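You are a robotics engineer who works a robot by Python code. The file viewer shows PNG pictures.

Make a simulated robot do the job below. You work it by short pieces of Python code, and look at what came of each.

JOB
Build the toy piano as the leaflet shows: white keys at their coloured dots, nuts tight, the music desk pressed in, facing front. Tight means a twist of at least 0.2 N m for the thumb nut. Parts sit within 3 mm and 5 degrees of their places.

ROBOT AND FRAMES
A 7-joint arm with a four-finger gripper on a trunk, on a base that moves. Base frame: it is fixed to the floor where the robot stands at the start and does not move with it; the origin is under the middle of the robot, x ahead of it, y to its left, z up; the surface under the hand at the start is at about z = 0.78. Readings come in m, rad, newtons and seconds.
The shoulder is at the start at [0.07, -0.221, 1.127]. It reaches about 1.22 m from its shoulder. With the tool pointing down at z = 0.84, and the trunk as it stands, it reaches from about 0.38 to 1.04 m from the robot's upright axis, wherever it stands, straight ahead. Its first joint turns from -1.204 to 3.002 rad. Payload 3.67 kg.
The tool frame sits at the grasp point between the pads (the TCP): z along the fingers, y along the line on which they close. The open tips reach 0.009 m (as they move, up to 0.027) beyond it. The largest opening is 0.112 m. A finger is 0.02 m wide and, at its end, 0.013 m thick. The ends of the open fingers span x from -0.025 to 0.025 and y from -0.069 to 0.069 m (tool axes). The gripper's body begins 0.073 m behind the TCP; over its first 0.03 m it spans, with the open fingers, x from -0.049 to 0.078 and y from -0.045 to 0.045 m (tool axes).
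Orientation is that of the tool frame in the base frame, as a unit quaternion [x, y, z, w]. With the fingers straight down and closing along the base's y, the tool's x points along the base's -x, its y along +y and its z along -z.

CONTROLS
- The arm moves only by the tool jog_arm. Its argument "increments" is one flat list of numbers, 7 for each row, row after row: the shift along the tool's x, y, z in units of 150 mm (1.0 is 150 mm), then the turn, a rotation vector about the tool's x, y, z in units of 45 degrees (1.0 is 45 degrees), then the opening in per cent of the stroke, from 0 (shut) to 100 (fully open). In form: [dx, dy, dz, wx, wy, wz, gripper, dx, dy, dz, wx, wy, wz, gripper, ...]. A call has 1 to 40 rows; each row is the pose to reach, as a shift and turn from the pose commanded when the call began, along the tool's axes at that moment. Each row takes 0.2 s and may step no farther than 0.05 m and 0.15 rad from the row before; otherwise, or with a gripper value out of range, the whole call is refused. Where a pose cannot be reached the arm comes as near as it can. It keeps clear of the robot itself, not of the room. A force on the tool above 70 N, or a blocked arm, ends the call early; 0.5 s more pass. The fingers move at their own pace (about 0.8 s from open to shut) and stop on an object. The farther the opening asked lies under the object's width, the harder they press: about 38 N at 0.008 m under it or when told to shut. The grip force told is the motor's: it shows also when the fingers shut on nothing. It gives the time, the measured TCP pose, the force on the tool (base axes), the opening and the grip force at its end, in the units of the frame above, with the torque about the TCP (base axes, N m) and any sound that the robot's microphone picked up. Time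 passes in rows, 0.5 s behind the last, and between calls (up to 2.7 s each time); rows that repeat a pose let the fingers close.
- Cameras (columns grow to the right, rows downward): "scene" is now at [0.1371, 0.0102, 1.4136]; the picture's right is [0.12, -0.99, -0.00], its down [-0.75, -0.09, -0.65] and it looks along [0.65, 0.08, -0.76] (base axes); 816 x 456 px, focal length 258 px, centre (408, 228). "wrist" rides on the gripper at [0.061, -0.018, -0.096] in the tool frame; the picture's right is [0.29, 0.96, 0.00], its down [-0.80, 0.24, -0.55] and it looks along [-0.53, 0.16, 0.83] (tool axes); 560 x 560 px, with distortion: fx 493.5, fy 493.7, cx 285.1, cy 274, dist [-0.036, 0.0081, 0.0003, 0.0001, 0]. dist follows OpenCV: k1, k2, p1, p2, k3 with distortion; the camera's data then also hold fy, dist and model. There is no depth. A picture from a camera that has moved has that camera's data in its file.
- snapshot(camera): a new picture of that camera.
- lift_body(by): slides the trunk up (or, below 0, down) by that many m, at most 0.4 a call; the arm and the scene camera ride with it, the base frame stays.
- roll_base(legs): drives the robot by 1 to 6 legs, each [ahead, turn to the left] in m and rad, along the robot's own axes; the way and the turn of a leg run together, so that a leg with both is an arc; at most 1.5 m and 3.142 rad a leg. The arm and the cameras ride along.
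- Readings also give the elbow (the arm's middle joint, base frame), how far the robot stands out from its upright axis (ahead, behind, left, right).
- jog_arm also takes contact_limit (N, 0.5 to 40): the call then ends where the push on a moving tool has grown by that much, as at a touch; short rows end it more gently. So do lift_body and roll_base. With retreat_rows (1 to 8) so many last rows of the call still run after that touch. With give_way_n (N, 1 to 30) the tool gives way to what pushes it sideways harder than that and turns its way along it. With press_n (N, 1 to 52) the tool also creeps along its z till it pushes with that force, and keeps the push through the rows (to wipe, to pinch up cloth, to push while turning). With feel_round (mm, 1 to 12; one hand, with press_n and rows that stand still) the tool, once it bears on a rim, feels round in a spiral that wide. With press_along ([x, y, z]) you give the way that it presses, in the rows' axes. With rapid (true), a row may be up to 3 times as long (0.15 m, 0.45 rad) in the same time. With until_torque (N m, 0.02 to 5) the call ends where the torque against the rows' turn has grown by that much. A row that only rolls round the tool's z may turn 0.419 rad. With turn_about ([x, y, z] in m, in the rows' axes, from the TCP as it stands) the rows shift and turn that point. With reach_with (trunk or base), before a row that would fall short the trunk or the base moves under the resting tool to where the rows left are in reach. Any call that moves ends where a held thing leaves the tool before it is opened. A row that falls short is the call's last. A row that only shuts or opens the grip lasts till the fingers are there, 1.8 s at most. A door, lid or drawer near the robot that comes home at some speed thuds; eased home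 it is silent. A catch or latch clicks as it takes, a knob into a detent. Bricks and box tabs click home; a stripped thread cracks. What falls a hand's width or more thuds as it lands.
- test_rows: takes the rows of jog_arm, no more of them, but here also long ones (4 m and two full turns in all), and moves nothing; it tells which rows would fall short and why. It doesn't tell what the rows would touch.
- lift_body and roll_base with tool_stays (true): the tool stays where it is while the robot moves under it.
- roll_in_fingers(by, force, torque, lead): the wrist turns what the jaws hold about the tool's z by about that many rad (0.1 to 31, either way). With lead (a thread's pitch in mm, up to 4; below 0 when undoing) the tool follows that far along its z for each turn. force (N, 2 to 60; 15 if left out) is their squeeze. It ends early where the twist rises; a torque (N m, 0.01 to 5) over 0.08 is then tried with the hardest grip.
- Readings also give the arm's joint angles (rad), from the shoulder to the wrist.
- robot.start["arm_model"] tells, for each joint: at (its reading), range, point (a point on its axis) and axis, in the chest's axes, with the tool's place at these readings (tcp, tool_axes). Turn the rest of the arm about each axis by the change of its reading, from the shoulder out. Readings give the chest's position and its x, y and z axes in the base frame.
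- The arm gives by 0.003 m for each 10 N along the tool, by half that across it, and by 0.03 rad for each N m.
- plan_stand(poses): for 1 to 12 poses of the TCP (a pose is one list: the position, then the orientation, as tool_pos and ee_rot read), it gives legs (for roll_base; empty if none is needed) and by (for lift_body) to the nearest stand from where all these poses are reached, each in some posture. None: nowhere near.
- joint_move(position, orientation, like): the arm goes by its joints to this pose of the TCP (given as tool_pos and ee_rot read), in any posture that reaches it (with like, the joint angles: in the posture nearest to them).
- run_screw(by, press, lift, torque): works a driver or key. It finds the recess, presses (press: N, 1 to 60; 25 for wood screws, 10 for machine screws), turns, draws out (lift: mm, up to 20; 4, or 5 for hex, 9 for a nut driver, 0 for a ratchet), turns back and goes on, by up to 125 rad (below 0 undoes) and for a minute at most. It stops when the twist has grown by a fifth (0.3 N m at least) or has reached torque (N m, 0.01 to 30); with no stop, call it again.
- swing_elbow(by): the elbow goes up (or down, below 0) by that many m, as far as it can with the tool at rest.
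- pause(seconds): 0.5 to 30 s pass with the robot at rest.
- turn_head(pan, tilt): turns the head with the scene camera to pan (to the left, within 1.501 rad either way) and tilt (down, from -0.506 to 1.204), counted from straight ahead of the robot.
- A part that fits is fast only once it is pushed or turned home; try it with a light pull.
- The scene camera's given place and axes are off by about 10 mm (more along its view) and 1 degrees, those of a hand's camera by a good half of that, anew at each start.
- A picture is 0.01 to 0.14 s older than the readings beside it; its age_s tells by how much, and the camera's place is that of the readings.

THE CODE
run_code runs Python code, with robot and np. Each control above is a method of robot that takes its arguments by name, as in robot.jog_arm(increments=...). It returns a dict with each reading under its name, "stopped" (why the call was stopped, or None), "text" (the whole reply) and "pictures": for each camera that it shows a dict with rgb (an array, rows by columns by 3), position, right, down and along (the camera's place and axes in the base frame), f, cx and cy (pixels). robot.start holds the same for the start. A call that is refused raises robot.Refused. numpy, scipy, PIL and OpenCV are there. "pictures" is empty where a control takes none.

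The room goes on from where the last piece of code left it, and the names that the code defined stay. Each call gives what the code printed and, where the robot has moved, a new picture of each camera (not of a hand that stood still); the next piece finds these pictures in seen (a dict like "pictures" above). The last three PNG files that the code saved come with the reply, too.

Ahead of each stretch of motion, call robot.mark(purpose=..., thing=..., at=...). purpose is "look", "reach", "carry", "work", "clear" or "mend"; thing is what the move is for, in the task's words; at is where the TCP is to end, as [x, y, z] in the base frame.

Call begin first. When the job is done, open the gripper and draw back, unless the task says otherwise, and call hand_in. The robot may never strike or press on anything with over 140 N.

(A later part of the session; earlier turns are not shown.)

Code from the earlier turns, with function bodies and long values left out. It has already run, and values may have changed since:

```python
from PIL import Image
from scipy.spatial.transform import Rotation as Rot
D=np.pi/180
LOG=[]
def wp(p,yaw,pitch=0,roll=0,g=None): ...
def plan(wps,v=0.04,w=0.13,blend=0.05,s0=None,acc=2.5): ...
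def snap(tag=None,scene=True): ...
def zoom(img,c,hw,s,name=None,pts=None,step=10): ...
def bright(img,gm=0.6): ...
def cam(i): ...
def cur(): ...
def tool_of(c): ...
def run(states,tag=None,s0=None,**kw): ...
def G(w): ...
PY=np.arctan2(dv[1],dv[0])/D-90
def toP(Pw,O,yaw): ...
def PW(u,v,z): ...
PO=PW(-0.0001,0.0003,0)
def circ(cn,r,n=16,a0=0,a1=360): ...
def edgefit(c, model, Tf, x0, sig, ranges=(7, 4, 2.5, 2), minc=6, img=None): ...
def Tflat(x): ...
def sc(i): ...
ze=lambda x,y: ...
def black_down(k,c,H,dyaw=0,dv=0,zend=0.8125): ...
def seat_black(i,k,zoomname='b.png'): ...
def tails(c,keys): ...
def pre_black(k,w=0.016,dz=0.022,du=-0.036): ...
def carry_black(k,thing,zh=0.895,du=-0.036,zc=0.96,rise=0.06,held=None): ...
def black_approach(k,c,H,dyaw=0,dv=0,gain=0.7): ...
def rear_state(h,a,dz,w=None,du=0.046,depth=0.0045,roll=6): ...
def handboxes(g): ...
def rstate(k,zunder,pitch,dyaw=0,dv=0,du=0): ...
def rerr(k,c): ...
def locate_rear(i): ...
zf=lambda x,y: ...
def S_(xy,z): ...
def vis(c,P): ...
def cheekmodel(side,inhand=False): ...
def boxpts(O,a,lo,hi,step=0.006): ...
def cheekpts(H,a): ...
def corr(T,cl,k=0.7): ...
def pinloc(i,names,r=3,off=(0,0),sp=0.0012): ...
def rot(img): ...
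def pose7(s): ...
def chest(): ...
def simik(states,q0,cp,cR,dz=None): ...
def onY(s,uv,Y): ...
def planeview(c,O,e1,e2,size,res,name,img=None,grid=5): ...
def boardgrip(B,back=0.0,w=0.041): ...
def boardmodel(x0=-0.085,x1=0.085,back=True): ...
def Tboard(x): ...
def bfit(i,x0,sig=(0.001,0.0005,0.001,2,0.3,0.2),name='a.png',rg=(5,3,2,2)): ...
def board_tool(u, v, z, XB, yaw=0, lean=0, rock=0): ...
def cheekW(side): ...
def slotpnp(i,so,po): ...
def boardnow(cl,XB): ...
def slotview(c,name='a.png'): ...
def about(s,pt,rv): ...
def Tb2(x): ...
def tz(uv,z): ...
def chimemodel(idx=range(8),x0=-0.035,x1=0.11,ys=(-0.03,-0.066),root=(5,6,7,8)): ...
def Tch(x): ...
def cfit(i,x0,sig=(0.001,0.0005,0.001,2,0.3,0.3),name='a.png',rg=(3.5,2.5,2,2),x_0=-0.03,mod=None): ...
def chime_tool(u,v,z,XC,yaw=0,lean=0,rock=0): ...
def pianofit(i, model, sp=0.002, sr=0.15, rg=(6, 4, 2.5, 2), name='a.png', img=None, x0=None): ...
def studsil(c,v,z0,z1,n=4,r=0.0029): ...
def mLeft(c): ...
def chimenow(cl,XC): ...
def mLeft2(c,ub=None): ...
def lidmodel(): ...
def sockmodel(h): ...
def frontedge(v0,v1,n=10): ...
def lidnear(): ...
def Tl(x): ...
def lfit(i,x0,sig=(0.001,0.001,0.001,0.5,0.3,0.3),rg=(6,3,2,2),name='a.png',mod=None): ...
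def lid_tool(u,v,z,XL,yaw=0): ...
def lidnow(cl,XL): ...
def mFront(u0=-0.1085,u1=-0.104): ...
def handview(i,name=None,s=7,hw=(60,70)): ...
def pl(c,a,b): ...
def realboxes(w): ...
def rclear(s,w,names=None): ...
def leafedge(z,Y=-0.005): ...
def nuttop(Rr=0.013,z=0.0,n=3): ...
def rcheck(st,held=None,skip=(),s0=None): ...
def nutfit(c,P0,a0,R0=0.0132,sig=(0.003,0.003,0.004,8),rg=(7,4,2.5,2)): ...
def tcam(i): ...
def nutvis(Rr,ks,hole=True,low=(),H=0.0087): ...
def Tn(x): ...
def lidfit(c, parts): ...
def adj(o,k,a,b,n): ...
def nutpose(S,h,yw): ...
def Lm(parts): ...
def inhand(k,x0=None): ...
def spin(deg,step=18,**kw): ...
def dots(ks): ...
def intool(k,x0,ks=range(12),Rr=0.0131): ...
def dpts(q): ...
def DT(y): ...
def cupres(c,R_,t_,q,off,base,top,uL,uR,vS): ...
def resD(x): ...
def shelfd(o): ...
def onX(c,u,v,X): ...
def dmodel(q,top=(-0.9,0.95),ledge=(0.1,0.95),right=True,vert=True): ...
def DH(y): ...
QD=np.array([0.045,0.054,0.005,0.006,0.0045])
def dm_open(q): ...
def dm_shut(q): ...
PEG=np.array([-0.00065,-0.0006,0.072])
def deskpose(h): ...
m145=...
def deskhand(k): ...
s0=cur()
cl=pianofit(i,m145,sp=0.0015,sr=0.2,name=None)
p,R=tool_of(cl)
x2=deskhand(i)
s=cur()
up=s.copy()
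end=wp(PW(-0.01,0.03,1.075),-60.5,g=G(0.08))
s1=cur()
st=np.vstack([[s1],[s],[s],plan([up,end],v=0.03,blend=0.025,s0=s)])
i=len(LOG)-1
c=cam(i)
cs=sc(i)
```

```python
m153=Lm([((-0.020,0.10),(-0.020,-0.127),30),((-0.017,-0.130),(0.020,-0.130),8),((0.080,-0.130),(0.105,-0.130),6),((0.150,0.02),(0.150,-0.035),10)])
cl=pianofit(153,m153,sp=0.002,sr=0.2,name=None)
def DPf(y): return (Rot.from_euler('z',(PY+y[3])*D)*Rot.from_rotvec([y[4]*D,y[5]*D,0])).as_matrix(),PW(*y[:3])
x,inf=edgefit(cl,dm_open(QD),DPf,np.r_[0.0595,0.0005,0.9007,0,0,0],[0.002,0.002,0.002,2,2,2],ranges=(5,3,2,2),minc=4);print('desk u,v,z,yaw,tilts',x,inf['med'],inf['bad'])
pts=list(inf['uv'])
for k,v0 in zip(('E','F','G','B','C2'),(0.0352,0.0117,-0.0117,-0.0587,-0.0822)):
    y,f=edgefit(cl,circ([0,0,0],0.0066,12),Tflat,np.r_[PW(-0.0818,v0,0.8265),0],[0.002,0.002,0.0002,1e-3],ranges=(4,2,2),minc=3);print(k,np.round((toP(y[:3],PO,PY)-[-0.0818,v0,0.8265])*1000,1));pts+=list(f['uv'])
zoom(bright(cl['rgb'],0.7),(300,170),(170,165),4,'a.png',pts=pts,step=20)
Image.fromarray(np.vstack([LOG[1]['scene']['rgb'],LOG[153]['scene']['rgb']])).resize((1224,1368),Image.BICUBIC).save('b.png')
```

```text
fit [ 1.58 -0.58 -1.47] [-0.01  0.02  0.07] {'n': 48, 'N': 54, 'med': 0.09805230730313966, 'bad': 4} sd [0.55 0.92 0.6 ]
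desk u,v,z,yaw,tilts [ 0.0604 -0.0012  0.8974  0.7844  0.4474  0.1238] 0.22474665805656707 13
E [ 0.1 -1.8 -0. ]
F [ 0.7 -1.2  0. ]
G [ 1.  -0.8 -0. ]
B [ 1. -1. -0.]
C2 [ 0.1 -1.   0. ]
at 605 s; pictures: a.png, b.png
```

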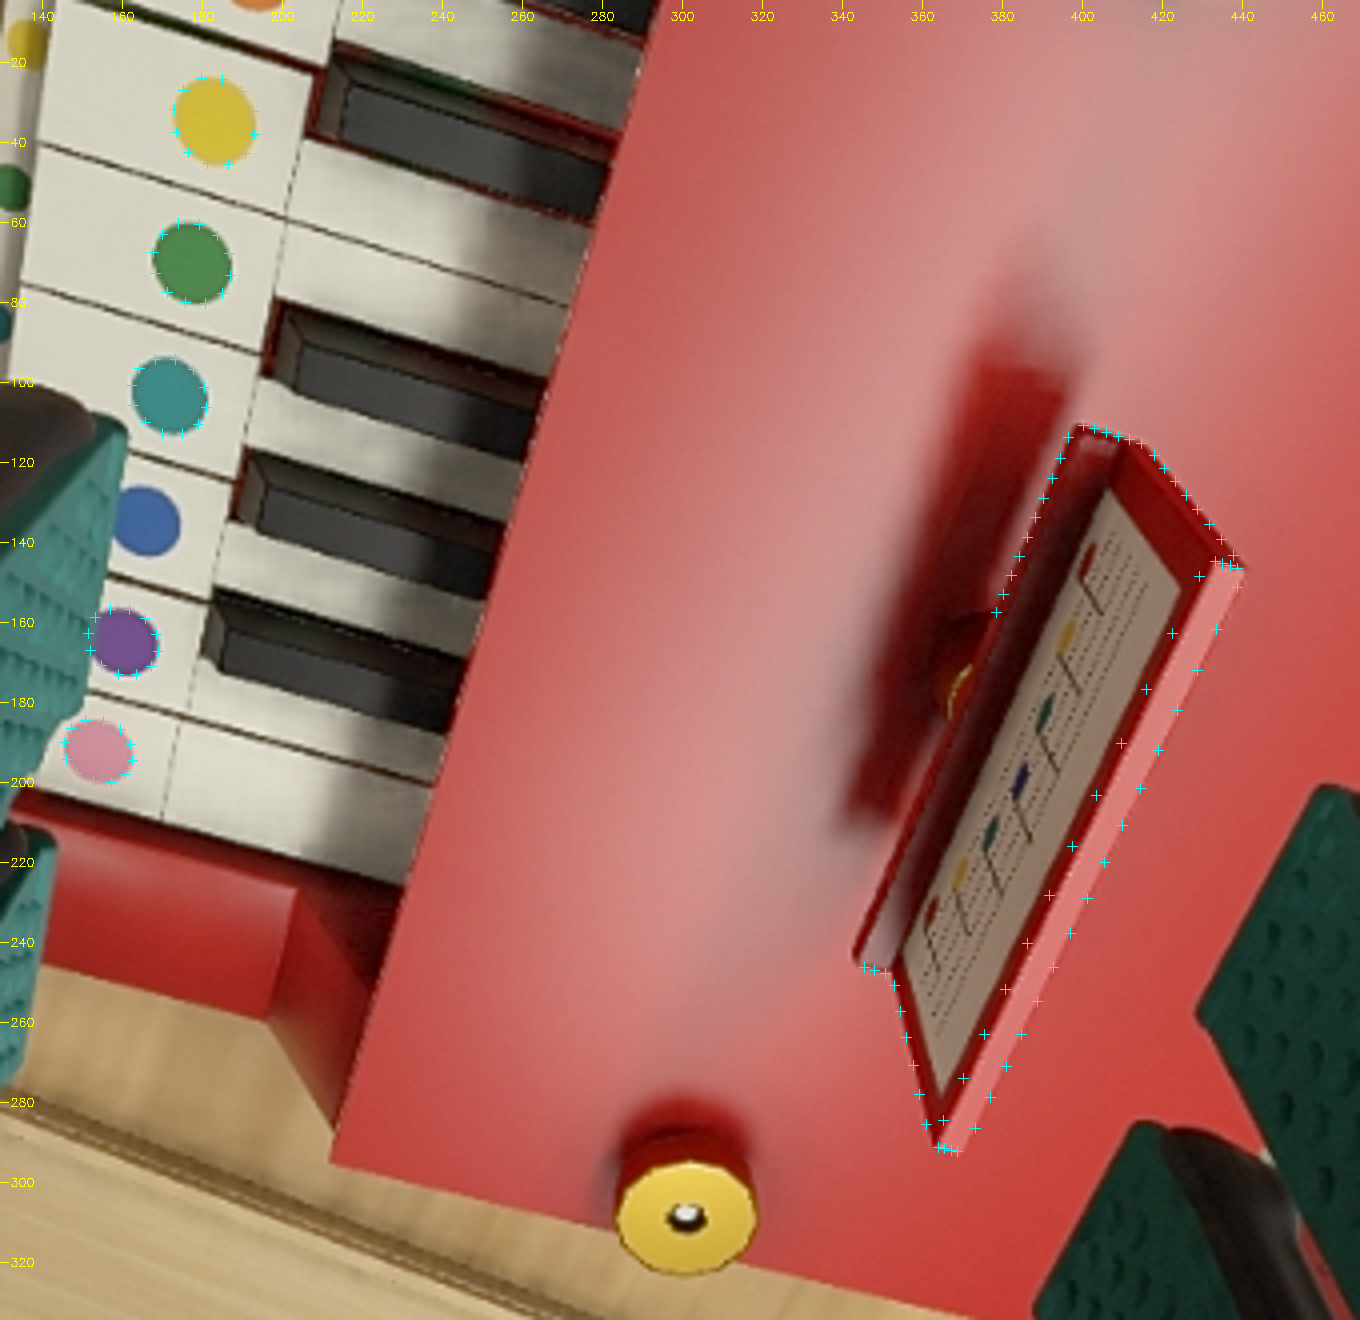

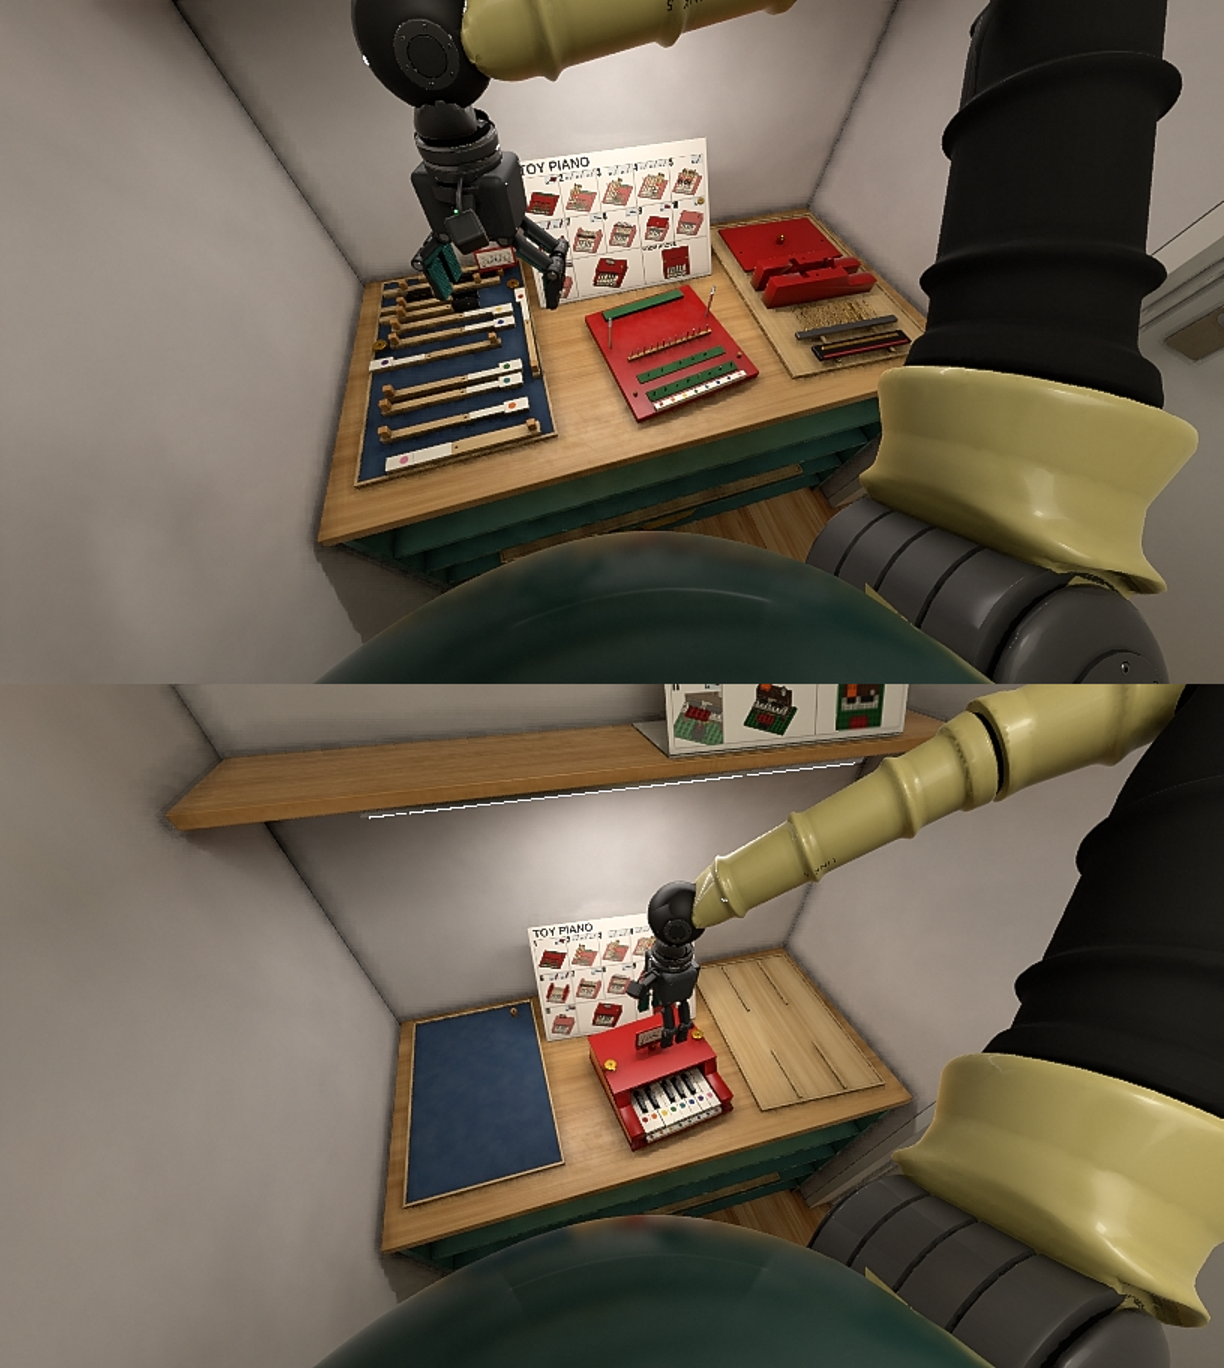

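Request:
hand_in()

```text
Handed in.
```

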